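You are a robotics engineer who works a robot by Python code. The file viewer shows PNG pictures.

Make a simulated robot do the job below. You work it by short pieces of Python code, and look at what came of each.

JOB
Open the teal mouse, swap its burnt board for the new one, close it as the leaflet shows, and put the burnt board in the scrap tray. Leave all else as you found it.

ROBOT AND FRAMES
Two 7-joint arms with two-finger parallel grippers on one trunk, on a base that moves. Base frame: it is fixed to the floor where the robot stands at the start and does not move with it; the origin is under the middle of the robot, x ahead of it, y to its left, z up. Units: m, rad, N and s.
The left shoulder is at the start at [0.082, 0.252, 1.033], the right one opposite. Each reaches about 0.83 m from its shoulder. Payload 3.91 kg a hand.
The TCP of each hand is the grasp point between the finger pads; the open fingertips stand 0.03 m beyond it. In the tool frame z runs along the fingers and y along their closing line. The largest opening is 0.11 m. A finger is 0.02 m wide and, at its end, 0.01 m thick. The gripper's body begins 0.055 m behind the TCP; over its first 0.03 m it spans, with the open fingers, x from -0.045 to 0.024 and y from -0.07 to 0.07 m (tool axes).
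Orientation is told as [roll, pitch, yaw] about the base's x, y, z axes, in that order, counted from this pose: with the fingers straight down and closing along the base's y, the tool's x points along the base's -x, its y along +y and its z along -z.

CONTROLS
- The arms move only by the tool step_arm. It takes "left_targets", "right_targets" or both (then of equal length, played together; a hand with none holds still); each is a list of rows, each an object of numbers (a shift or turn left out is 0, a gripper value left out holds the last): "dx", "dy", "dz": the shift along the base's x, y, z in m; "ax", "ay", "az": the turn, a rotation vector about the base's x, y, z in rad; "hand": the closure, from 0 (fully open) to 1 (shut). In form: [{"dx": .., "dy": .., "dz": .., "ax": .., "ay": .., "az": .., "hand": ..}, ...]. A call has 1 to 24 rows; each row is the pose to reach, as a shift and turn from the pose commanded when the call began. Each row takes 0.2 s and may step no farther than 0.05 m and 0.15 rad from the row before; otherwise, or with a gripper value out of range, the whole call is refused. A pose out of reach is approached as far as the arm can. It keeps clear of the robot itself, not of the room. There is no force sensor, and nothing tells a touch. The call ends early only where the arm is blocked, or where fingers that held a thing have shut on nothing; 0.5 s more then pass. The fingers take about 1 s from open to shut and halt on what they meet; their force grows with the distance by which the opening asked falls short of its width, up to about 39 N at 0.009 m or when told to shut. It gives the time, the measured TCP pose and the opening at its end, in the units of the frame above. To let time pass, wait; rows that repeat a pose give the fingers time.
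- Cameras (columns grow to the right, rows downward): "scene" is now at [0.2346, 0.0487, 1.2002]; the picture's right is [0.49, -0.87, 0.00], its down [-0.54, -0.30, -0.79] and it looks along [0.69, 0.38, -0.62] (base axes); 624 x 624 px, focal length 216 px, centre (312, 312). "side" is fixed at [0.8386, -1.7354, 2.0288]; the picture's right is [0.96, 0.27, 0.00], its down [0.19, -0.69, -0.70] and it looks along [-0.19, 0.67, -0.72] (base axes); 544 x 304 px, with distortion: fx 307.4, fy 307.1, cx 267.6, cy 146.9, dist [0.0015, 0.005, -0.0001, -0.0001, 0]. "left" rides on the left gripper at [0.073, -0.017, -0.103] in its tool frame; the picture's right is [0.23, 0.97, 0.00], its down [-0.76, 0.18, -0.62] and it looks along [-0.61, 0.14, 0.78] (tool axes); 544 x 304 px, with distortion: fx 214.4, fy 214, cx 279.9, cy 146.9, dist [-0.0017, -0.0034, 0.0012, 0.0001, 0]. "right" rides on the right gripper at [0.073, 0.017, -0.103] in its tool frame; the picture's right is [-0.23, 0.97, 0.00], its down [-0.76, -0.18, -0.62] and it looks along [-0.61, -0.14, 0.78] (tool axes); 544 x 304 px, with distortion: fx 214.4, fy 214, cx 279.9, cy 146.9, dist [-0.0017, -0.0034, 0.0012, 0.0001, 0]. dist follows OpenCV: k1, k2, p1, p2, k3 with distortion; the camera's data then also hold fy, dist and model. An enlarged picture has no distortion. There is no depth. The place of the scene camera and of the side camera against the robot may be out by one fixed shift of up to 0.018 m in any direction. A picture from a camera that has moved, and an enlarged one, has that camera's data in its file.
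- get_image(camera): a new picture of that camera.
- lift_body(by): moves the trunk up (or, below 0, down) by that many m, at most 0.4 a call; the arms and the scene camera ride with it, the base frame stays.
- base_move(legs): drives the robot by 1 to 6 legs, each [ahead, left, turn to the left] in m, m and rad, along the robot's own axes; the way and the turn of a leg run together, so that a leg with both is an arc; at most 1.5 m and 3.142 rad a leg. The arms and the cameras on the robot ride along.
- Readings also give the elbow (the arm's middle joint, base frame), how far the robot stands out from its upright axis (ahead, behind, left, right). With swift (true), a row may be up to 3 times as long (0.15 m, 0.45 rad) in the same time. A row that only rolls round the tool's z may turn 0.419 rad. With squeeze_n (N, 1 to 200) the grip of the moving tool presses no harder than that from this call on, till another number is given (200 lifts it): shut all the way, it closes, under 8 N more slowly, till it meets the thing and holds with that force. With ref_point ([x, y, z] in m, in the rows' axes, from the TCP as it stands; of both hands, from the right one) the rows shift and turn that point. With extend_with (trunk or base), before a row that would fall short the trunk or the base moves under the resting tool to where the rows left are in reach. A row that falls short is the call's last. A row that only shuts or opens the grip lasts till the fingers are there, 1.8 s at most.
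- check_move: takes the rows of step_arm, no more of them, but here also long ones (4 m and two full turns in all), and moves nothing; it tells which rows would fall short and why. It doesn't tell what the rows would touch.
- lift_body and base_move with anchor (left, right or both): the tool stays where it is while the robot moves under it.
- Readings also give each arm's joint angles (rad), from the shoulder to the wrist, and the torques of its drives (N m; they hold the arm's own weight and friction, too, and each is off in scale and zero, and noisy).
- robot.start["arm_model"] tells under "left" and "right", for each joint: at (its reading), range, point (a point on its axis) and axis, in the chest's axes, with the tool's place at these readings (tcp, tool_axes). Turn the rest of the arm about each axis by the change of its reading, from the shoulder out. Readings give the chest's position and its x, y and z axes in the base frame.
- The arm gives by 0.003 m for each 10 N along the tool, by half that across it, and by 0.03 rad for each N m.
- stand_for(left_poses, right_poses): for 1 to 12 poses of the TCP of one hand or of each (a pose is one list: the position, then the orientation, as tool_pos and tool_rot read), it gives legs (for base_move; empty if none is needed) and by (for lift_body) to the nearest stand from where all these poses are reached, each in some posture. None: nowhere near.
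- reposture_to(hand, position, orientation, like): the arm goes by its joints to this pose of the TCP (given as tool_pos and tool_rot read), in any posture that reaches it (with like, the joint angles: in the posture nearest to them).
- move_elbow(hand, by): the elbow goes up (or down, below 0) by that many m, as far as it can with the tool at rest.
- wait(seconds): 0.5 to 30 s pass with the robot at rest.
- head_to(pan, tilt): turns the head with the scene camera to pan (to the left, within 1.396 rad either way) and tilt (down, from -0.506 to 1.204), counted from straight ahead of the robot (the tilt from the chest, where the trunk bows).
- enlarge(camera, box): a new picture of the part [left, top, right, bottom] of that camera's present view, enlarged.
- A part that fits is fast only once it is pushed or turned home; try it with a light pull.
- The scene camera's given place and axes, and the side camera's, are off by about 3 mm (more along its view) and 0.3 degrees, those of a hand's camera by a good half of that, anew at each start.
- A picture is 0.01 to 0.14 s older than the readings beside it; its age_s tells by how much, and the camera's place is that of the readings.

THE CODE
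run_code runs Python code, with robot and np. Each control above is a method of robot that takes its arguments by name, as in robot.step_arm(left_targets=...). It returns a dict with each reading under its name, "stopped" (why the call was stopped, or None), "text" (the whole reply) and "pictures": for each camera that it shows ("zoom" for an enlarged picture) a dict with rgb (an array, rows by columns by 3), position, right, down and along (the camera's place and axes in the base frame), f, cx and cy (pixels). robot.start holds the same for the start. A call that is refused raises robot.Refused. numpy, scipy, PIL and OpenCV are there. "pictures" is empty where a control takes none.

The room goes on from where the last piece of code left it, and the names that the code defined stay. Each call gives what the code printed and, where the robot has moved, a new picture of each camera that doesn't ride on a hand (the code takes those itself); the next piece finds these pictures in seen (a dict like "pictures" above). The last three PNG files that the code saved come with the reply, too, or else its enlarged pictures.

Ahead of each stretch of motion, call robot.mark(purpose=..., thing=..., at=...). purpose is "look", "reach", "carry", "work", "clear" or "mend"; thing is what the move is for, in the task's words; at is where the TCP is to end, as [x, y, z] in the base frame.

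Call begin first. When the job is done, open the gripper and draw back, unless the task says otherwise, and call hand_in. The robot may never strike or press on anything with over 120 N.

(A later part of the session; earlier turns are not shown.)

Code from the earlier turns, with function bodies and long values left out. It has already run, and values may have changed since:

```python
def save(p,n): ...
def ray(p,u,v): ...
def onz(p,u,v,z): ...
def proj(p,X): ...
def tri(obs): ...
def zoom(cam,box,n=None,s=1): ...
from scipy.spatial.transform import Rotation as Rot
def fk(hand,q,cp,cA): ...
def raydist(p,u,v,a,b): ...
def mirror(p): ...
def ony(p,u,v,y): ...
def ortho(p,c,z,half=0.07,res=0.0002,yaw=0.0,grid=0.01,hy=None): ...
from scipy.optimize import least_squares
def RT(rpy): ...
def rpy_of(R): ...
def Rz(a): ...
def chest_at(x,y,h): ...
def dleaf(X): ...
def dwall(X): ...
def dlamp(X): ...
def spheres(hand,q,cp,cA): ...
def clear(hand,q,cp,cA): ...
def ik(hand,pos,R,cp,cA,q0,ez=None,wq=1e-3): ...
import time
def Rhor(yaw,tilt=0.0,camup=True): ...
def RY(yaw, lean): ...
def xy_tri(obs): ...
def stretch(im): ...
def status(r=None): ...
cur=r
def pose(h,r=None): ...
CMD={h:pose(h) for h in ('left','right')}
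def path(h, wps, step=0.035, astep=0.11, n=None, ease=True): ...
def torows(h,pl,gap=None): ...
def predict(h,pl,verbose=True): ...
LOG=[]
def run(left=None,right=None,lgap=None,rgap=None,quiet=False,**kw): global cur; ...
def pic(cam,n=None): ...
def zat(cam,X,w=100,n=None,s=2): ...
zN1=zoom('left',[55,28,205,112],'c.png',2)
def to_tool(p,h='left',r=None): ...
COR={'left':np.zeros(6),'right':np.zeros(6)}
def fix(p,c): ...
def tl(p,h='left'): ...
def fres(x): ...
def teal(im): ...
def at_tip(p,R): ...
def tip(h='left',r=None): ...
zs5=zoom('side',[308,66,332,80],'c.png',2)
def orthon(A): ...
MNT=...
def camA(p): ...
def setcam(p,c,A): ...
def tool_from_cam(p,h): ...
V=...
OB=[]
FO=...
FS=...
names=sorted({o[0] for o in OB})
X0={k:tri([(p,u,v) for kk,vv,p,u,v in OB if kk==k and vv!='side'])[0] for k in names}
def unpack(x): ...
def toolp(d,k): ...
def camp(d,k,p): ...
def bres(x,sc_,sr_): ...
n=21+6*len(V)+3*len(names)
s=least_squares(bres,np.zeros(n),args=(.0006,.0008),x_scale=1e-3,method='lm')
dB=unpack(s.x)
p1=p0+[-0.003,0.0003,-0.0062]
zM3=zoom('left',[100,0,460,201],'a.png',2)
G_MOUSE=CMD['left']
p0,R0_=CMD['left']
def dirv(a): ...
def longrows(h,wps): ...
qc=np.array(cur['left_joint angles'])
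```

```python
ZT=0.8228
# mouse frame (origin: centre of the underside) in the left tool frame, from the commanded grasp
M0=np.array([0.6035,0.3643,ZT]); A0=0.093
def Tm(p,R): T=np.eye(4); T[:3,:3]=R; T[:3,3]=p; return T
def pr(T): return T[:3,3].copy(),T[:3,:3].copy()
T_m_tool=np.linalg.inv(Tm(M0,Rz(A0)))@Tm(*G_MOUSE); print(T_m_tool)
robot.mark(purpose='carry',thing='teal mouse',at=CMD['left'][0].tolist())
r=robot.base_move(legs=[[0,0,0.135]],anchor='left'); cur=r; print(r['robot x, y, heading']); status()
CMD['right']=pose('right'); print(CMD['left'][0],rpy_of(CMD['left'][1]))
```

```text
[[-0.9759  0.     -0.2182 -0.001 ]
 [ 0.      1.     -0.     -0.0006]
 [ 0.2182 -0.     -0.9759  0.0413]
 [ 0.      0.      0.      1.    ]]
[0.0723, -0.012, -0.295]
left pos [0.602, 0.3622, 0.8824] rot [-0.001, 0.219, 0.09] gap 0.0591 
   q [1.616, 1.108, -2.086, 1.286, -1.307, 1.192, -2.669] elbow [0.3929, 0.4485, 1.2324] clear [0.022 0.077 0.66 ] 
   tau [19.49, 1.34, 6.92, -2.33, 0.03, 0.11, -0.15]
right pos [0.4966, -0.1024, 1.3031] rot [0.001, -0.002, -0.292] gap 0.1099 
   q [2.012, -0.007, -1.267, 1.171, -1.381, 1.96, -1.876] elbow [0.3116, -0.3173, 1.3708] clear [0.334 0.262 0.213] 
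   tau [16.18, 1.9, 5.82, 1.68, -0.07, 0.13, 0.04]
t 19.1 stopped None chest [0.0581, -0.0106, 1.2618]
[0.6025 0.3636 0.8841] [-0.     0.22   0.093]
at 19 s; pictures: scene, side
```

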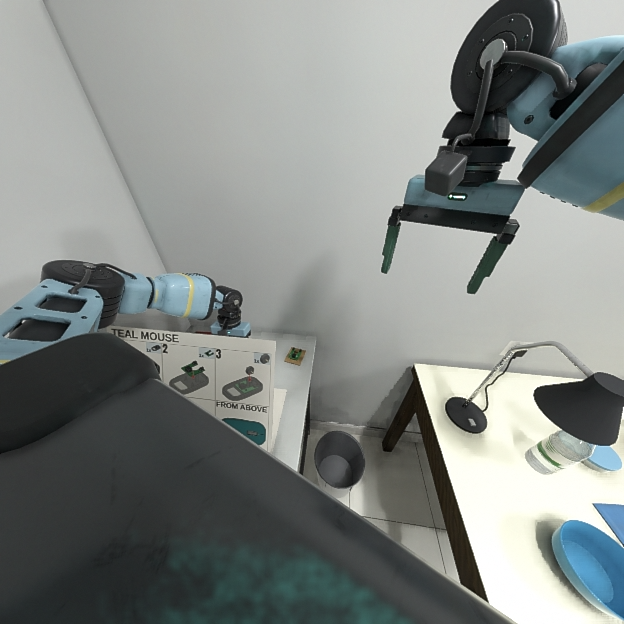

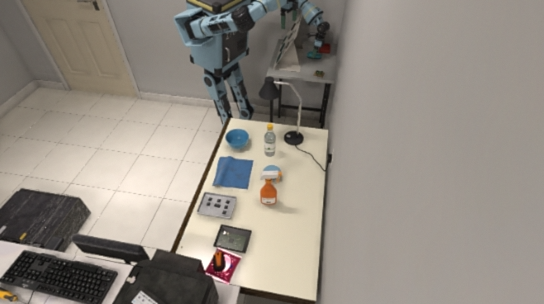

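```python
MW=np.array([.595,.15,.935]); AW=0.95
TW=Tm(MW,Rz(AW)); RH=Rhor(AW,0,True)
cp,cA=cur['chest position'],cur['chest axes']
q0=np.array(cur['right_joint angles'])
ppre=MW-0.10*dirv(AW)+[0,0,-0.003]
qg,e=ik('right',MW-0.008*dirv(AW)+[0,0,-.003],RH,cp,cA,np.array([.9,-.2,-1.3,1,-.6,0.3,-2.])); print(qg,e)
q1,e=ik('right',ppre,RH,cp,cA,qg); print(q1,e)
N=22; w=np.ones(N); w[0]=w[-1]=.55; tt=np.cumsum(w)/w.sum()
f0=fk('right',q0,cp,cA); plr=[]
for t in tt:
    p,R,P,_=fk('right',q0+(q1-q0)*t,cp,cA); plr.append((p+(1-t)*(CMD['right'][0]-f0[0]),orthon(R)))
    print(p.round(3),R[:,2].round(2),P[3].round(3),np.round(clear('right',q0+(q1-q0)*t,cp,cA),3))
plr[-1]=(ppre,RH)
def steps(h,pl):
    a=[CMD[h]]+pl; return max(np.linalg.norm(a[i+1][0]-a[i][0]) for i in range(len(pl))),max(Rot.from_matrix(a[i+1][1]@a[i][1].T).magnitude() for i in range(len(pl)))
print(steps('right',plr)); predict('right',plr)
pW,RW=pr(TW@T_m_tool)
pll=path('left',[([.615,.35,.94],RY(.15,.22)),([.625,.24,.985],RY(.6,.22)),(pW,RW)],n=N); predict('left',pll); print(steps('left',pll))
print(robot.check_move(left_targets=torows('left',pll),right_targets=torows('right',plr))['text'])
print(robot.check_move(right_targets=torows('right',plr+[(MW-0.005*dirv(AW)+[0,0,-.005],RH)]))['text'])
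```

```text
[ 0.8003 -0.3887 -1.0286  0.6208 -0.5199  0.4097 -2.2568] 1.4168032316155938e-05
[ 0.7185 -0.0013 -1.2012  1.2078 -0.4821  0.2027 -2.117 ] 9.25182322890536e-06
[ 0.499 -0.093  1.29 ] [-0.02  0.06 -1.  ] [ 0.316 -0.32   1.361] [0.322 0.257 0.203]
[ 0.502 -0.076  1.267] [-0.07  0.17 -0.98] [ 0.322 -0.321  1.341] [0.302 0.249 0.184]
[ 0.504 -0.058  1.246] [-0.11  0.28 -0.95] [ 0.326 -0.323  1.321] [0.282 0.24  0.166]
[ 0.505 -0.041  1.227] [-0.15  0.39 -0.91] [ 0.329 -0.324  1.301] [0.264 0.232 0.15 ]
[ 0.505 -0.024  1.21 ] [-0.19  0.49 -0.85] [ 0.331 -0.325  1.281] [0.247 0.226 0.134]
[ 0.505 -0.007  1.195] [-0.22  0.58 -0.78] [ 0.331 -0.325  1.261] [0.231 0.22  0.12 ]
[0.505 0.008 1.181] [-0.23  0.67 -0.7 ] [ 0.331 -0.325  1.241] [0.216 0.217 0.108]
[0.505 0.022 1.17 ] [-0.24  0.75 -0.61] [ 0.329 -0.324  1.22 ] [0.202 0.215 0.098]
[0.507 0.035 1.158] [-0.24  0.82 -0.52] [ 0.326 -0.324  1.2  ] [0.19  0.214 0.091]
[0.509 0.046 1.148] [-0.22  0.88 -0.43] [ 0.322 -0.323  1.18 ] [0.179 0.216 0.087]
[0.512 0.055 1.137] [-0.19  0.92 -0.33] [ 0.317 -0.321  1.161] [0.167 0.213 0.086]
[0.516 0.063 1.127] [-0.15  0.96 -0.24] [ 0.311 -0.319  1.142] [0.155 0.211 0.088]
[0.52  0.069 1.115] [-0.09  0.98 -0.16] [ 0.303 -0.317  1.123] [0.145 0.208 0.094]
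[0.525 0.074 1.101] [-0.03  1.   -0.08] [ 0.295 -0.315  1.105] [0.136 0.207 0.102]
[0.53  0.077 1.086] [ 0.05  1.   -0.02] [ 0.285 -0.312  1.087] [0.129 0.207 0.111]
[0.535 0.078 1.069] [0.13 0.99 0.03] [ 0.275 -0.309  1.07 ] [0.122 0.208 0.122]
[0.54  0.079 1.05 ] [0.22 0.97 0.07] [ 0.263 -0.306  1.053] [0.116 0.21  0.134]
[0.543 0.078 1.028] [0.3  0.95 0.08] [ 0.25  -0.302  1.038] [0.111 0.215 0.144]
[0.544 0.076 1.004] [0.39 0.92 0.08] [ 0.237 -0.298  1.023] [0.107 0.222 0.156]
[0.543 0.073 0.978] [0.47 0.88 0.06] [ 0.223 -0.294  1.009] [0.103 0.231 0.17 ]
[0.54  0.07  0.949] [0.55 0.84 0.03] [ 0.208 -0.289  0.996] [0.099 0.243 0.186]
[0.537 0.069 0.932] [0.58 0.81 0.  ] [ 0.199 -0.287  0.99 ] [0.097 0.25  0.195]
(np.float64(0.029208220306218627), 0.12811564546778786)
right rows 22 min clear [0.097 0.207 0.091] err 0.0 q end [ 0.58 -0.08 -0.96  1.21 -1.15  0.33 -1.67] elbow [ 0.172 -0.256  0.97 ]
left rows 22 min clear [0.027 0.065 0.439] err 0.0 q end [ 1.82  0.93 -2.05  1.64 -1.29  1.13 -1.31] elbow [0.433 0.402 1.274]
(np.float64(0.01716119132680746), 0.04668679729945522)
every row is in reach
right hand would fall short: row 23 (row 23: the arm would meet the robot's body; short by 0.037 m and 0.0 rad; the last pose is in reach with the trunk moved by -0.05 m; with extend_with the robot looks for a place from which the rows are in reach)
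at 19 s; pictures: scene, side
```

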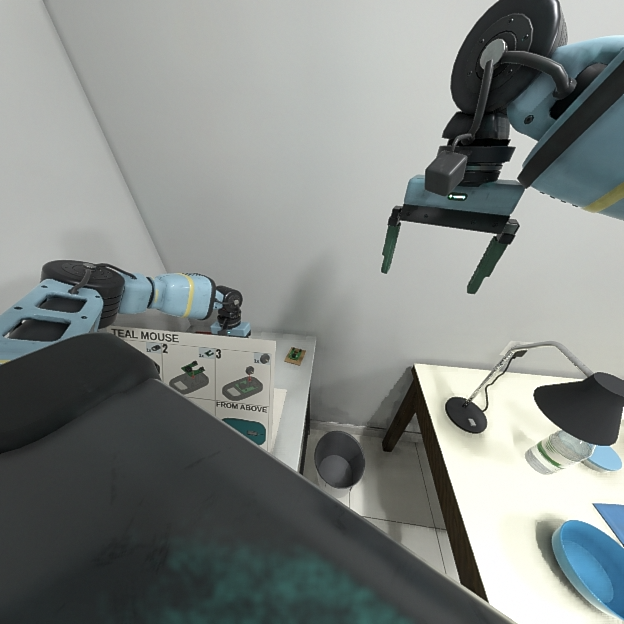

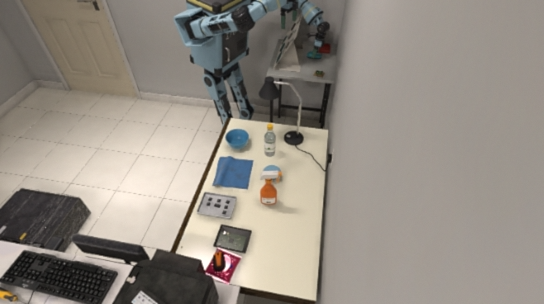

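```python
def rplan(M,a,tilt=0,N=21,back=0.10):
    RH=Rhor(a,tilt,True); up=RH[:,0]; d=RH[:,2]
    pg=M-0.008*d-0.003*up; ppre=M-back*d-0.003*up
    q0=np.array(cur['right_joint angles'])
    q1,e=ik('right',ppre,RH,cp,cA,np.array([1.1,0.1,-1.6,1,-.3,0.4,-2.]))
    w=np.ones(N); w[0]=w[-1]=.55; tt=np.cumsum(w)/w.sum()
    p0=CMD['right'][0]; c=ppre-0.13*d+[0,0,0.02]; pl=[]
    for t in tt:
        R=orthon(fk('right',q0+(q1-q0)*t,cp,cA)[1]); pl.append(((1-t)**2*p0+2*t*(1-t)*c+t*t*ppre,R))
    pl[-1]=(ppre,RH); return pl,(pg,RH)
for M,a,tilt in [((.595,.15,1.0),.95,0),((.595,.15,1.0),1.3,0),((.595,.14,.98),1.3,0),((.595,.14,.96),1.3,0.2),((.595,.14,.96),1.57,0.2),((.595,.14,.96),1.0,0.2),((.595,.14,.93),1.3,0.2),((.595,.14,1.0),1.57,0),((.58,.13,.96),1.3,0),((.595,.15,1.03),1.3,0)]:
    pl,g=rplan(np.array(M),a,tilt)
    g2=(g[0]+0.06*g[1][:,2],g[1])
    t=robot.check_move(right_targets=torows('right',pl+[g,g2]))['text']
    print(M,a,tilt,np.round(steps('right',pl),3),t[:170])
```

```text
(0.595, 0.15, 1.0) 0.95 0 [0.028 0.136] right hand would fall short: row 22, 23 (row 22: the arm would meet the robot's body; short by 0.012 m and 0.0 rad; the last pose is in reach with the trunk moved by -0.1
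(0.595, 0.15, 1.0) 1.3 0 [0.028 0.117] right hand would fall short: row 22, 23 (row 22: the arm would meet the robot's body; short by 0.032 m and 0.0 rad; the last pose is in reach with the trunk moved by -0.1
(0.595, 0.14, 0.98) 1.3 0 [0.029 0.117] right hand would fall short: row 22, 23 (row 22: the arm would meet the robot's body; short by 0.033 m and 0.0 rad; the last pose is in reach with the trunk moved by -0.1
(0.595, 0.14, 0.96) 1.3 0.2 [0.027 0.113] right hand would fall short: row 22, 23 (row 22: the arm would meet the robot's body; short by 0.019 m and 0.0 rad; the last pose is in reach with the trunk moved by -0.1
(0.595, 0.14, 0.96) 1.57 0.2 [0.028 0.098] right hand would fall short: row 11, 12, 13, 14, 15, 16, 17, 18, 19, 20, 21, 22, 23 (row 11: the arm is stretched; short by 0.019 m and 0.087 rad; no clear posture reache
(0.595, 0.14, 0.96) 1.0 0.2 [0.027 0.133] right hand would fall short: row 23 (row 23: the arm would meet the robot's body; short by 0.053 m and 0.0 rad; the last pose is in reach with the trunk moved by -0.1 m; 
(0.595, 0.14, 0.93) 1.3 0.2 [0.03  0.112] right hand would fall short: row 22, 23 (row 22: the arm would meet the robot's body; short by 0.036 m and 0.0 rad; the last pose is in reach with the trunk moved by -0.1
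(0.595, 0.14, 1.0) 1.57 0 [0.029 0.105] right hand would fall short: row 10, 11, 12, 13, 14, 15, 16, 17, 18, 19, 20, 21, 22, 23 (row 10: the arm is stretched; short by 0.019 m and 0.105 rad; no clear posture re
(0.58, 0.13, 0.96) 1.3 0 [0.031 0.117] right hand would fall short: row 22, 23 (row 22: the arm would meet the robot's body; short by 0.022 m and 0.0 rad; the last pose is in reach with the trunk moved by -0.1
(0.595, 0.15, 1.03) 1.3 0 [0.025 0.118] right hand would fall short: row 23 (row 23: the arm would meet the robot's body; short by 0.061 m and 0.0 rad; the last pose is in reach with the trunk moved by -0.15 m;
at 19 s; pictures: scene, side
```

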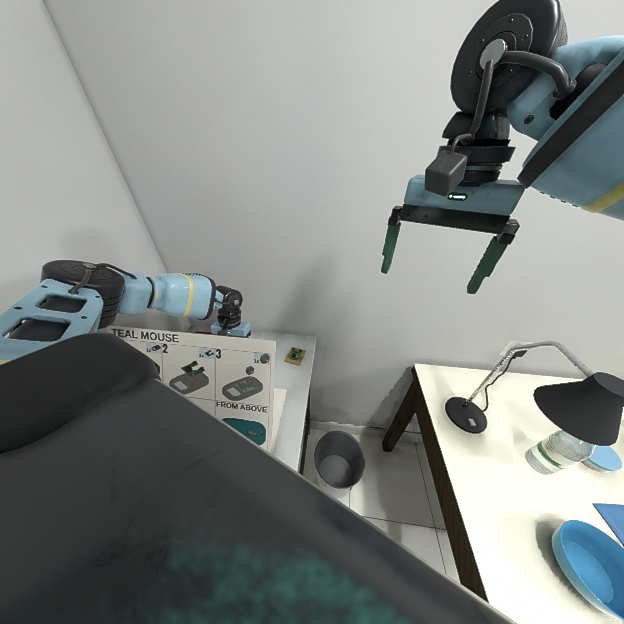

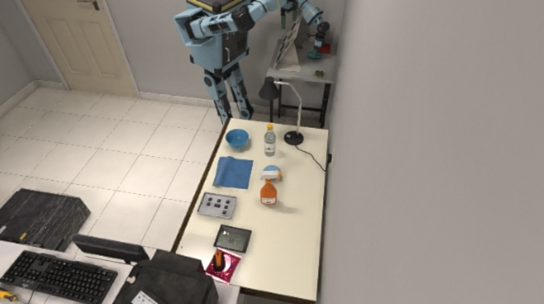

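```python
MW=np.array([.59,.135,.965]); AW=0.95; TILT=0.2
RWm=Rz(AW)@Rot.from_euler('y',TILT).as_matrix(); TW=Tm(MW,RWm)
plr,g=rplan(MW,AW,TILT,N=21,back=0.105); RH=g[1]
print(robot.check_move(right_targets=torows('right',plr+[g,(g[0]+0.06*RH[:,2],RH)]))['text'][:150])
pW,RW=pr(TW@T_m_tool); print(pW,rpy_of(RW))
pll=path('left',[([.612,.35,.94],RY(.15,.22)),([.62,.24,1.0],RY(.55,.3)),(pW,RW)],n=21)
predict('left',pll); predict('right',plr); print(steps('left',pll),steps('right',plr))
def handpts(h,p,R):
    sg=-1 if h=='left' else 1
    S=[((.08,sg*.018,-.112),.028),((-.005,.045,-.085),.035),((-.005,-.045,-.085),.035),((0,0,-.13),.04),((-.03,0,-.085),.03),((0,0,-.19),.052),((0,.05,.02),.015),((0,-.05,.02),.015),((0,.05,-.03),.015),((0,-.05,-.03),.015)]
    return np.array([(*(p+R@np.array(a)),r) for a,r in S])
def handdist(l,r_):
    a=handpts('left',*l); b=handpts('right',*r_)
    return (np.linalg.norm(a[:,None,:3]-b[None,:,:3],axis=2)-a[:,None,3]-b[None,:,3]).min()
print([round(handdist(a,b),3) for a,b in zip(pll,plr)],handdist(pll[-1],g))
print(robot.check_move(left_targets=torows('left',pll+[pll[-1]]),right_targets=torows('right',plr+[g],0.08))['text'])
```

```text
right hand would fall short: row 23 (row 23: the arm would meet the robot's body; short by 0.04 m and 0.0 rad; the last pose is in reach with the trun
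[0.5947 0.1405 1.0057] [-0.    0.42  0.95]
left rows 21 min clear [0.027 0.062 0.453] err 0.0 q end [ 1.82  0.96 -1.99  1.56 -1.05  1.18 -1.47] elbow [0.429 0.408 1.273]
right rows 21 min clear [0.11  0.252 0.048] err 0.0 q end [ 0.65  0.02 -0.99  1.52 -2.19  0.47 -0.49] elbow [ 0.184 -0.294  0.98 ]
(np.float64(0.01779212350996181), 0.05017528401639209) (np.float64(0.026851973380064505), 0.13643030204937345)
[np.float64(0.413), np.float64(0.393), np.float64(0.37), np.float64(0.347), np.float64(0.325), np.float64(0.301), np.float64(0.277), np.float64(0.253), np.float64(0.23), np.float64(0.209), np.float64(0.19), np.float64(0.174), np.float64(0.162), np.float64(0.151), np.float64(0.143), np.float64(0.137), np.float64(0.119), np.float64(0.1), np.float64(0.081), np.float64(0.063), np.float64(0.053)] 0.0002710057814372738
every row is in reach
at 19 s; pictures: scene, side
```

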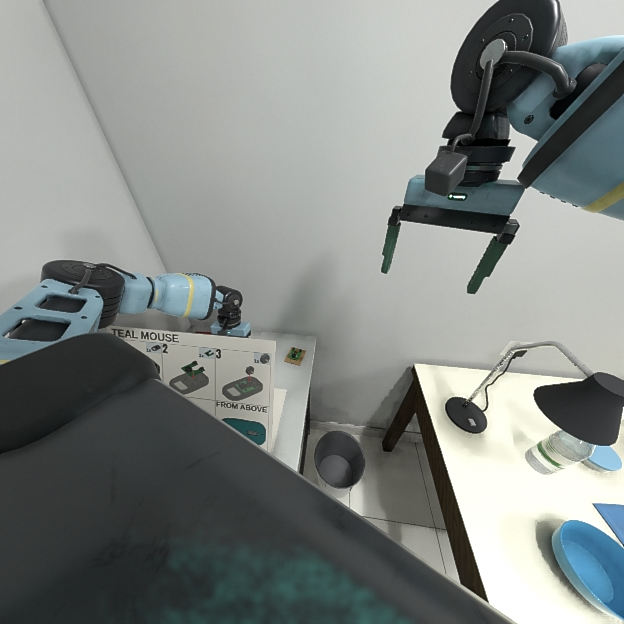

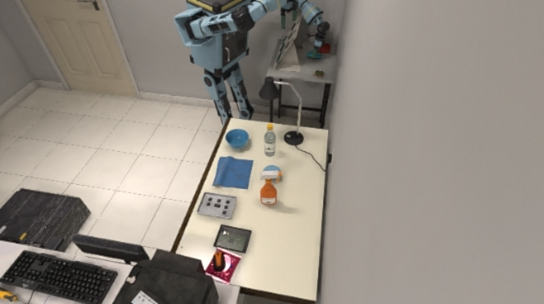

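```python
N=21; w=np.ones(N); w[0]=w[-1]=.55; tt=np.cumsum(w)/w.sum()
ppre=plr[-1][0]; c=ppre-0.07*RH[:,2]+[0,0,0.03]; p0=CMD['right'][0]
plr=[((1-t)**2*p0+2*t*(1-t)*c+t*t*ppre,R) for t,(p,R) in zip(tt,plr)]
o=predict('right',plr); hd=min(handdist(a,b) for a,b in zip(pll,plr)); print(hd)
t=robot.check_move(left_targets=torows('left',pll+[pll[-1]]),right_targets=torows('right',plr+[g],0.08))['text']; print(t)
if o[:,2].min()>0.055 and hd>0.04 and t.startswith('every'):
    robot.mark(purpose='carry',thing='teal mouse',at=pW.tolist())
    r=run(left=pll,right=plr,rgap=0.08)
    R3=pic('right','a.png'); L4=pic('left','b.png'); zoom('side',[270,20,350,85],'c.png',2)
```

```text
right rows 21 min clear [0.11  0.233 0.064] err 0.0 q end [ 0.65  0.02 -0.98  1.52 -2.19  0.48 -0.5 ] elbow [ 0.183 -0.292  0.979]
0.053358059410752084
every row is in reach
left pos [0.5944 0.1395 1.0048] err mm [-0.3 -1.  -0.9] rot [-0.002, 0.42, 0.951] rerr [-0.001 -0.001  0.002] gap 0.0591 
   q [1.82, 0.953, -1.991, 1.566, -1.054, 1.173, -1.47] elbow [0.4272, 0.4082, 1.2733] clear [0.055 0.097 0.45 ] 
   tau [22.43, -2.15, 8.99, -2.06, 0.44, -0.03, -0.24] chest [0.0582, -0.0105, 1.2616]
right pos [0.5299 0.0516 0.9836] err mm [0.1 0.8 0.7] rot [-0.025, 1.368, -2.22] rerr [ 0.001  0.006 -0.004] gap 0.08 
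   q [1.309, 0.133, -1.829, 1.522, -0.745, -0.272, -1.143] elbow [0.2939, -0.3595, 1.1235] clear [0.11  0.258 0.084] 
   tau [13.83, -4.02, 7.62, 6.15, -0.29, -0.15, 0.21] chest [0.0582, -0.0105, 1.2616]
["left joints allow a turn about the tool's z of: [1.571, -4.712]", "right joints allow a turn about the tool's z of: [5.236, -2.793]"]
at 24 s; pictures: scene, side, a.png, b.png, c.png
```

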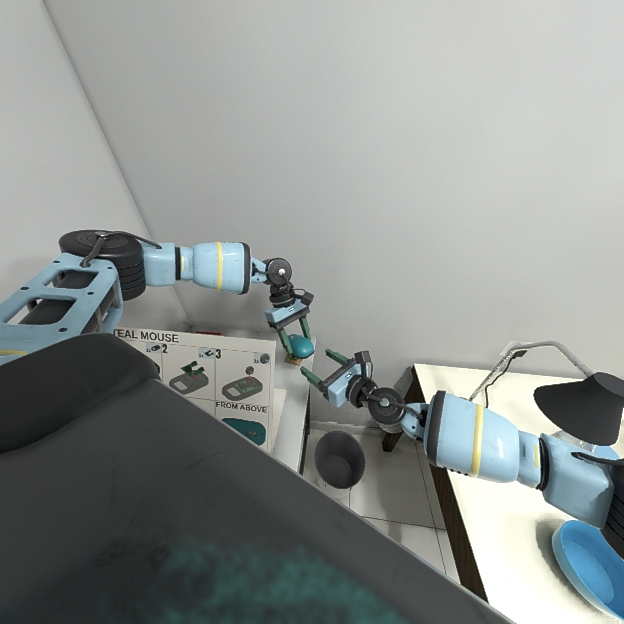

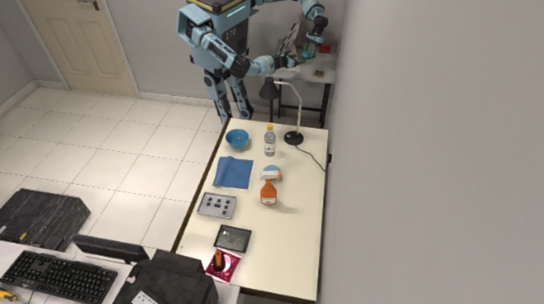

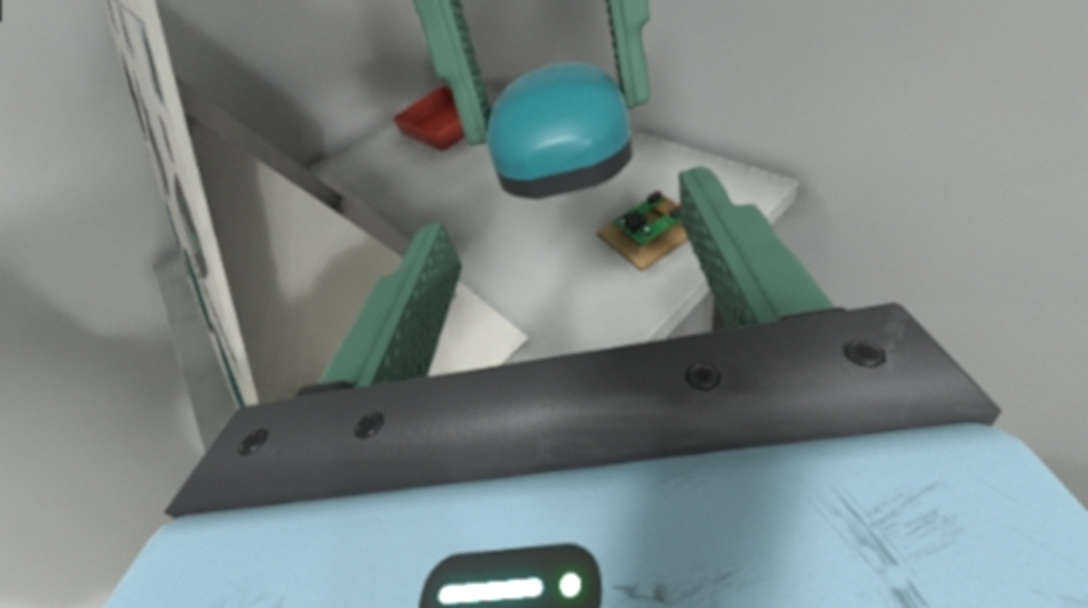

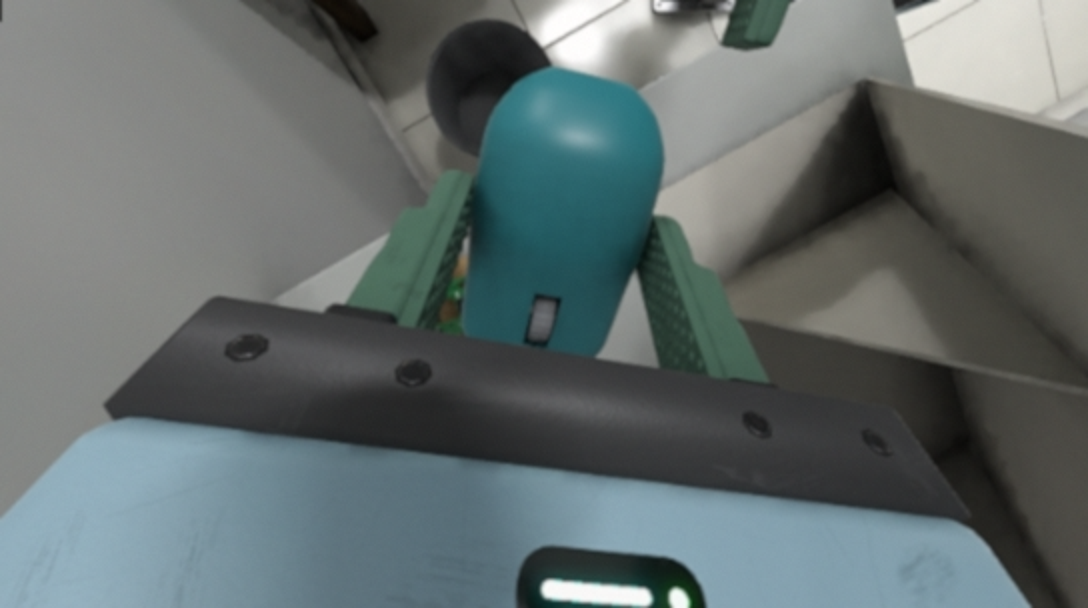

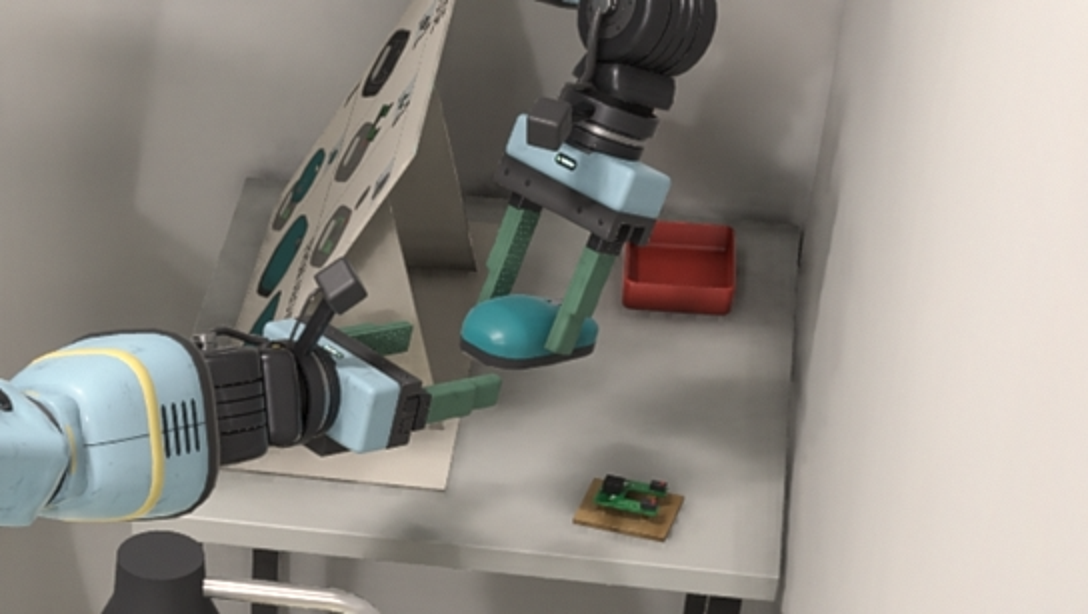

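```python
ST4=LOG[-1]
zR4=zoom('right',[170,15,390,138],'a.png',2); zS4=zoom('scene',[272,315,352,395],'b.png',2); zs8=zoom('side',[292,35,320,53],'c.png',2); zL4=zoom('left',[300,0,430,73])
print(L4['position'],tool_from_cam(L4,'left')[0],tool_from_cam(R3,'right')[0],CMD['left'][0],CMD['right'][0])
```

```text
[0.5944 0.1108 1.1306] [0.5948 0.1403 1.0065] [0.5303 0.051  0.9834] [0.5947 0.1405 1.0057] [0.5298 0.0508 0.9829]
at 24 s; pictures: a.png, b.png, c.png
```

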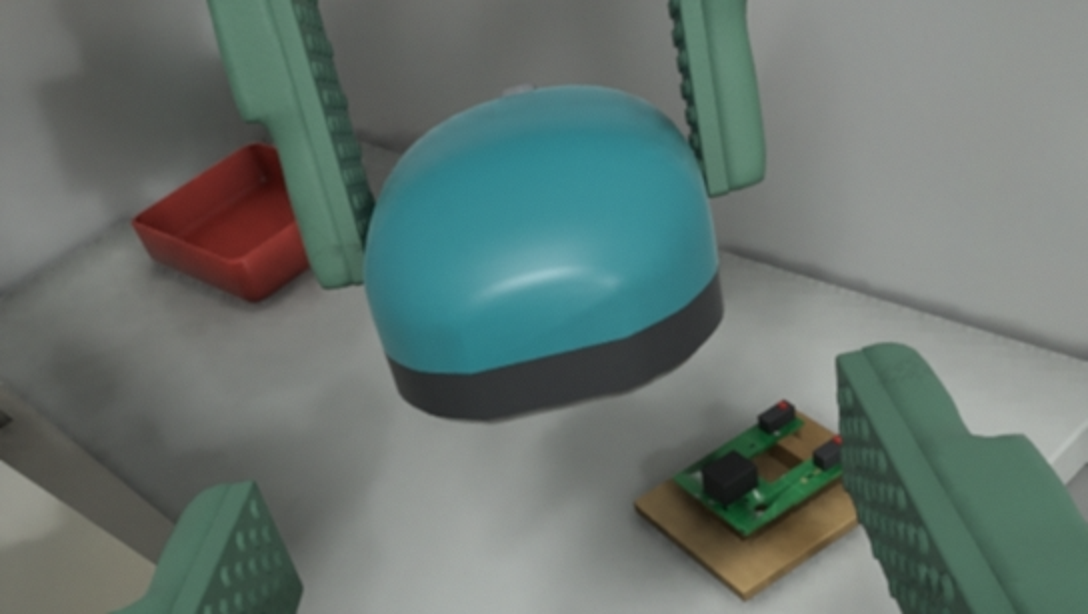

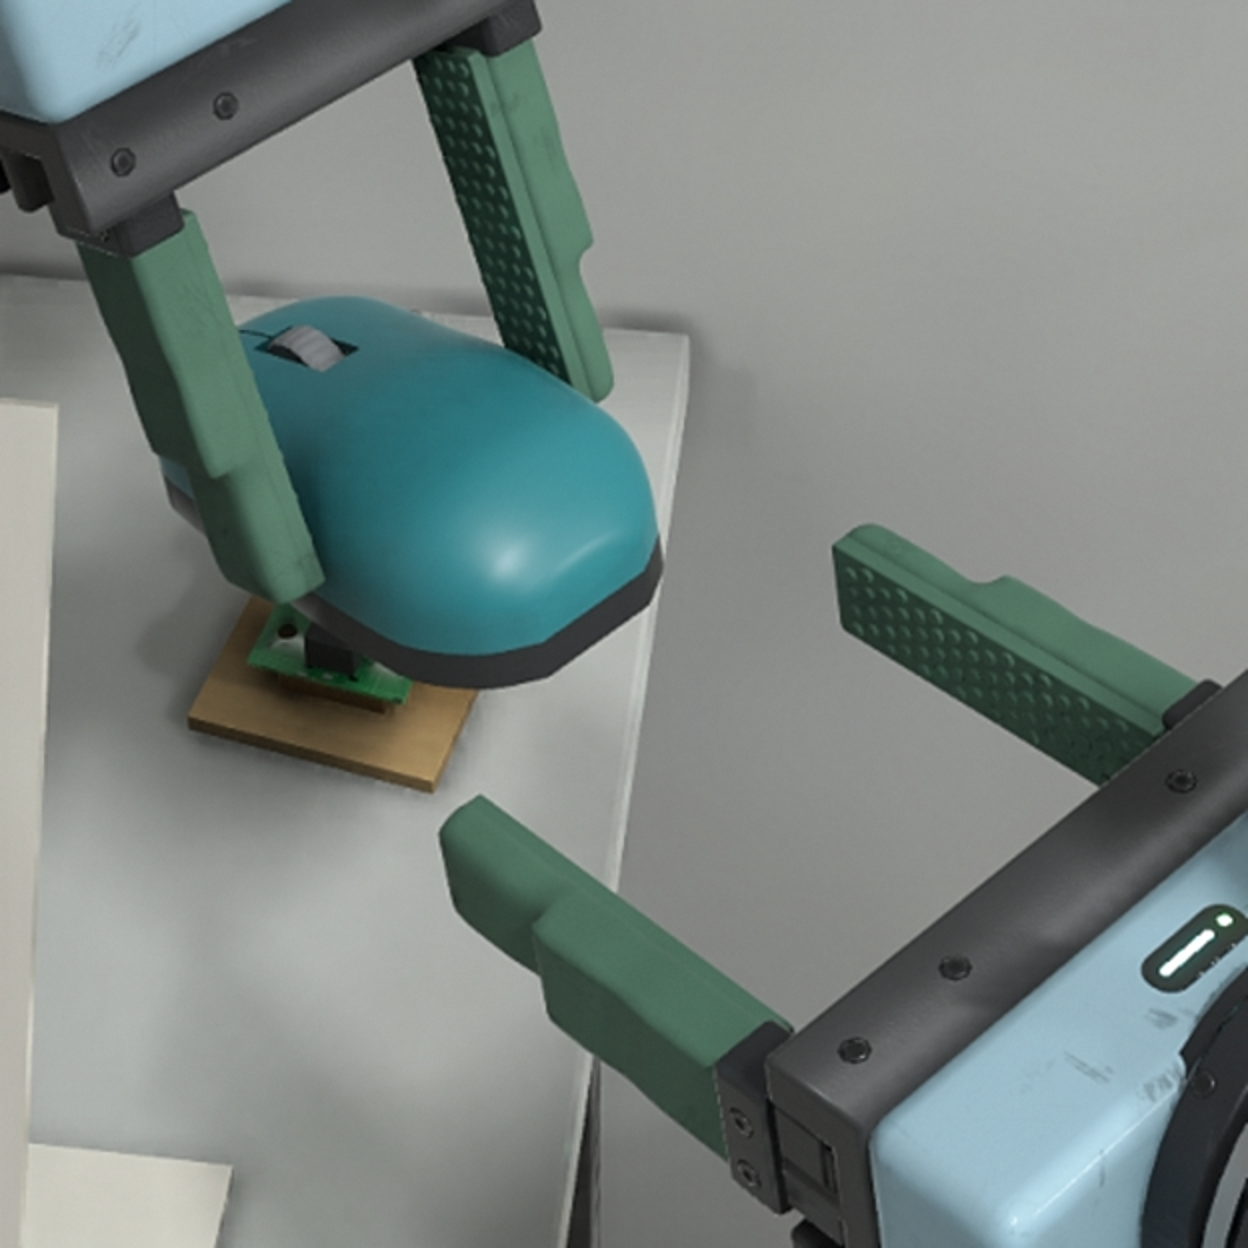

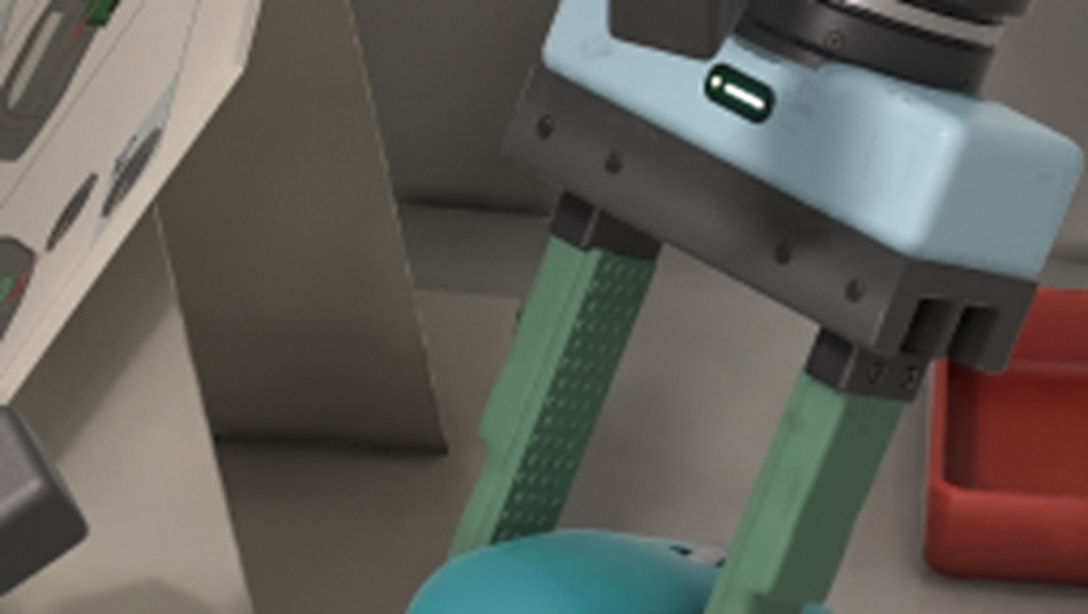

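```python
zs9=zoom('side',[292,48,322,65],'a.png',2)
V['4']=('left',L4,ST4); V['r4']=('right',R3,ST4)
for k,u,v in [('stand nl',634,504),('stand nr',745,589),('board nl',673,479),('board nr',744,532),('red l',782,406)]: OB.append((k,'r4',zR4,u/2,v/2))
for k,u,v in [('stand nl',188,715),('stand nr',432,780),('board nl',248,661),('board nr',404,698),('tab nl',189,727)]: OB.append((k,'scene',zS4,u/2,v/2))
OB.append(('stand nr','2',zN1,326/2,44/2)); OB.append(('stand nr','side',zs5,329/2,370/2))
# tool-fixed points: (tool state, camera state, picture, kind, args, u, v)
TP=[]
for vv,p,g,pts in FO:
    for sx,sy,u,v in pts: TP.append((vv,vv,p,'f',(sx,sy,g,0),u/2,v/2))
for vv,p,g,pts in FS:
    for sx,sy,th,u,v in pts: TP.append((vv,'side',p,'f',(sx,sy,g,th),u/2,v/2))
for a,b,p,g,pts in [('r4','r4',zR4,.08,[(1,1,835,357),(1,-1,253,481),(-1,-1,303,587)]),('4','r4',zR4,.0591,[(1,1,365,282),(1,-1,708,197)]),('4','scene',zS4,.0591,[(1,1,325,580)]),('r4','scene',zS4,.08,[(1,1,832,545),(-1,1,843,628),(1,-1,480,794)])]:
    for sx,sy,u,v in pts: TP.append((a,b,p,'f',(sx,sy,g,0),u/2,v/2))
for a,b,p,pts in [('4','4',L4,[(-2,247,347),(-1,413,372),(1,757,424),(2,877,441)]),('r4','r4',R3,[(-2,253,442),(-1,370,424),(1,703,377),(2,865,353)]),('r4','scene',zS4,[(-2,855,1050),(-1,955,968),(1,1181,780)]),('4','scene',zS4,[(2,122,161),(1,225,105)]),('4','side',zs8,[(2,545,126),(1,613,162),(-1,782,251),(-2,853,290)])]:
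    for i,u,v in pts: TP.append((a,b,p,'s',i,u/2,v/2))
def setup():
    global names,X0,NP_
    names=sorted({o[0] for o in OB}); X0={k:tri([(p,u,v) for kk,vv,p,u,v in OB if kk==k])[0] for k in names}; NP_=31+6*len(V)+3*len(names)
def unpack(x):
    d={'left':x[0:6],'right':x[6:12],'side':x[12:18],'scene':x[18:24],'fing':x[24:27],'screw':x[27:31]+[.02,.022,.04,-.063]}; i=31
    for k in V: d[k]=x[i:i+6]; i+=6
    for k in names: d[k]=X0[k]+x[i:i+3]; i+=3
    return d
def bres(x,sc_=.0006,sr_=.0008):
    d=unpack(x); e=[]; L=0.03+d['fing'][0]; w=0.01+d['fing'][1]; de=d['fing'][2]
    TL={k:toolp(d,k) for k in V}; cache={}
    def cam(k,p):
        if id(p) not in cache:
            if k in ('side','scene'): cache[id(p)]=fix(p,d[k])
            else:
                h=V[k][0]; t,R=TL[k]; cache[id(p)]=fix(setcam(p,t+R@MNT[h][0],R@MNT[h][1]),d[h])
        return cache[id(p)]
    for k,vv,p,u,v in OB: e+=list((proj(cam(vv,p),d[k])[0]-[u,v])/(1.0 if vv=='side' else 0.6))
    for a,b,p,kind,ar,u,v in TP:
        t,R=TL[a]
        if kind=='f': sx,sy,g,th=ar; X=[sx*w,sy*(g/2+de+th),L]; sg=2 if th else 0.8
        else: X=[d['screw'][0],np.sign(ar)*d['screw'][abs(ar)],d['screw'][3]]; sg=0.6
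        e+=list((proj(cam(b,p),t+R@X)[0]-[u,v])/sg)
    for k,(h,p,r) in V.items():
        t,R=TL[k]; t2,R2=pose(h,r)
        e+=list(d[k][:3]/sc_)+list(d[k][3:]/(sc_*2))+list((t-t2)/sr_)+list(Rot.from_matrix(R@R2.T).as_rotvec()/(sr_*2))
    for h in ('left','right'): e+=list(d[h][:3]/[.0017,.0017,.003])+list(d[h][3:]/.003)
    for h in ('side','scene'): e+=list(d[h][:3]/.012)+list(d[h][3:]/.005)
    e+=list(d['fing']/[.003,.001,.001])
    return np.array(e)
setup(); t0=time.time()
s=least_squares(bres,np.zeros(NP_),x_scale=1e-3,method='lm'); dB=unpack(s.x); print(s.cost*2,len(s.fun)-NP_,np.abs(s.fun).max(),time.time()-t0)
for k in dB: print('  ',k,dB[k])
for k in ('left','right','side','scene'): COR[k]=dB[k]
TLt=Tm(*toolp(dB,'4')); TRt=Tm(*toolp(dB,'r4'))
print(TLt[:3,3]-CMD['left'][0],TRt[:3,3]-CMD['right'][0])
Tmo=TLt@np.linalg.inv(T_m_tool); print('right tool in mouse frame\n',np.linalg.inv(Tmo)@TRt)
def hcam(p,h,T): return fix(setcam(p,T[:3,3]+T[:3,:3]@MNT[h][0],T[:3,:3]@MNT[h][1]),h)
def inframe(p,T):
    R=T[:3,:3]; return setcam(p,R.T@(p['position']-T[:3,3]),R.T@camA(p))
a=inframe(hcam(zR4,'right',TRt),Tmo); b=inframe(fix(zS4,'scene'),Tmo)
print('seam rear L',tri([(a,478/2,372/2),(b,547/2,643/2)]),'bottom',tri([(a,489/2,421/2),(b,552/2,676/2)]))
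print('seam rear R',tri([(a,634/2,335/2),(b,648/2,568/2)]),'bottom',tri([(a,640/2,384/2),(b,651/2,601/2)]))
```

```text
195.71033418398338 233 3.3315606541290776 1.9435207843780518
   left [ 0.      0.0011  0.0018  0.0029  0.0008 -0.0042]
   right [-0.0004 -0.     -0.0002 -0.0004 -0.0008 -0.0013]
   side [-0.0009 -0.0011 -0.0046 -0.0028 -0.0016 -0.0033]
   scene [-0.0046  0.0046  0.0001 -0.0007  0.0061 -0.005 ]
   fing [ 0.0001 -0.0003  0.0011]
   screw [ 0.0237  0.0253  0.046  -0.0643]
   0 [-0.0011 -0.0003 -0.0006 -0.0001  0.0014  0.0004]
   1 [-0.0003 -0.0001 -0.0013 -0.0005 -0.0002  0.0005]
   2 [ 0.0012  0.0002 -0.0002  0.0003 -0.0011 -0.0002]
   3 [ 0.0007 -0.0002 -0.0002  0.0006  0.0007  0.0004]
   r0 [ 0.0001  0.0009  0.0004  0.0005 -0.0007  0.0011]
   r1 [-0.      0.0006  0.0004  0.0008 -0.0004  0.0009]
   4 [-0.0006 -0.0008 -0.0004 -0.0006 -0.0003 -0.0005]
   r4 [-0.0006  0.0004  0.0003 -0.0008 -0.0003 -0.0006]
   board nl [0.6533 0.1931 0.8347]
   board nr [0.65   0.1554 0.8349]
   red l [0.6964 0.1836 0.8417]
   red r [0.694  0.1567 0.8418]
   slot fl [0.6397 0.3718 0.8459]
   slot fr [0.6402 0.3631 0.8459]
   slot rl [0.6163 0.3694 0.8516]
   slot rr [0.6172 0.3608 0.8519]
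   stand fl [0.7125 0.1986 0.8243]
   stand fr [0.7071 0.1392 0.824 ]
   stand nl [0.6433 0.2049 0.8241]
   stand nr [0.638  0.1458 0.8239]
   tab nl [0.6436 0.2051 0.8201]
[-0.0004 -0.001   0.0005] [-0.0001  0.0006  0.0008]
right tool in mouse frame
 [[ 0.0022 -0.0035  1.     -0.1036]
 [-0.0094 -1.     -0.0035  0.001 ]
 [ 1.     -0.0093 -0.0022 -0.0024]
 [ 0.      0.      0.      1.    ]]
seam rear L (array([-0.0534,  0.0098,  0.0072]), [0.0004, 0.0004]) bottom (array([-0.0533,  0.0101, -0.0008]), [0.0, 0.0])
seam rear R (array([-0.0528, -0.0147,  0.0073]), [0.0002, 0.0002]) bottom (array([-0.0526, -0.0143, -0.0006]), [0.0, 0.0])
at 24 s; pictures: a.png
```

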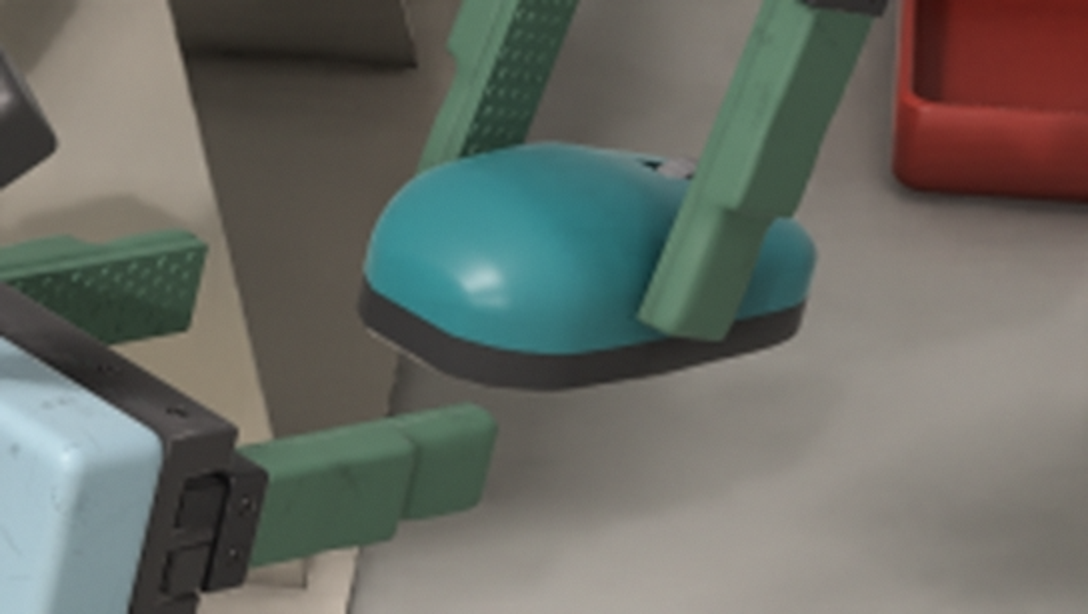

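```python
FL=0.030; ZT=0.8205
p0,R0_=CMD['right']
Rg=Rot.from_rotvec(RWm[:,0]*-0.005).as_matrix()@R0_
print('roll check',(RWm.T@Rg).round(4))
pg=p0+RWm@[0.0966,-0.0014,-0.0019]
robot.mark(purpose='reach',thing='base of the teal mouse',at=pg.tolist())
pl=path('right',[(p0+RWm@[0.025,-0.0014,-0.0019],Rg),(pg,Rg)],n=7)
r=run(right=pl,rgap=0.072)
ST5=LOG[-1]
zR5=zoom('right',[150,55,410,200],'a.png',2); zS5=zoom('scene',[272,315,332,375],'b.png',2); zs10=zoom('side',[292,48,322,65],'c.png',2); zL5=zoom('left',[100,0,460,201])
```

```text
roll check [[-0.    -0.     1.   ]
 [ 0.005 -1.    -0.   ]
 [ 1.     0.005  0.   ]]
right pos [0.5844 0.1276 0.9624] err mm [-1.4  0.9  0.5] rot [0.017, 1.371, -2.175] rerr [ 0.001  0.001 -0.001] gap 0.0723 
   q [1.107, -0.168, -1.573, 1.03, -0.965, -0.014, -1.164] elbow [0.2837, -0.2566, 1.0785] clear [0.055 0.197 0.145] 
   tau [14.05, -8.52, 6.22, 7.92, -0.1, -0.26, 0.0] chest [0.0583, -0.0105, 1.2616]
["right joints allow a turn about the tool's z of: [6.109, -2.793]"]
at 26 s; pictures: scene, side, a.png, b.png, c.png
```

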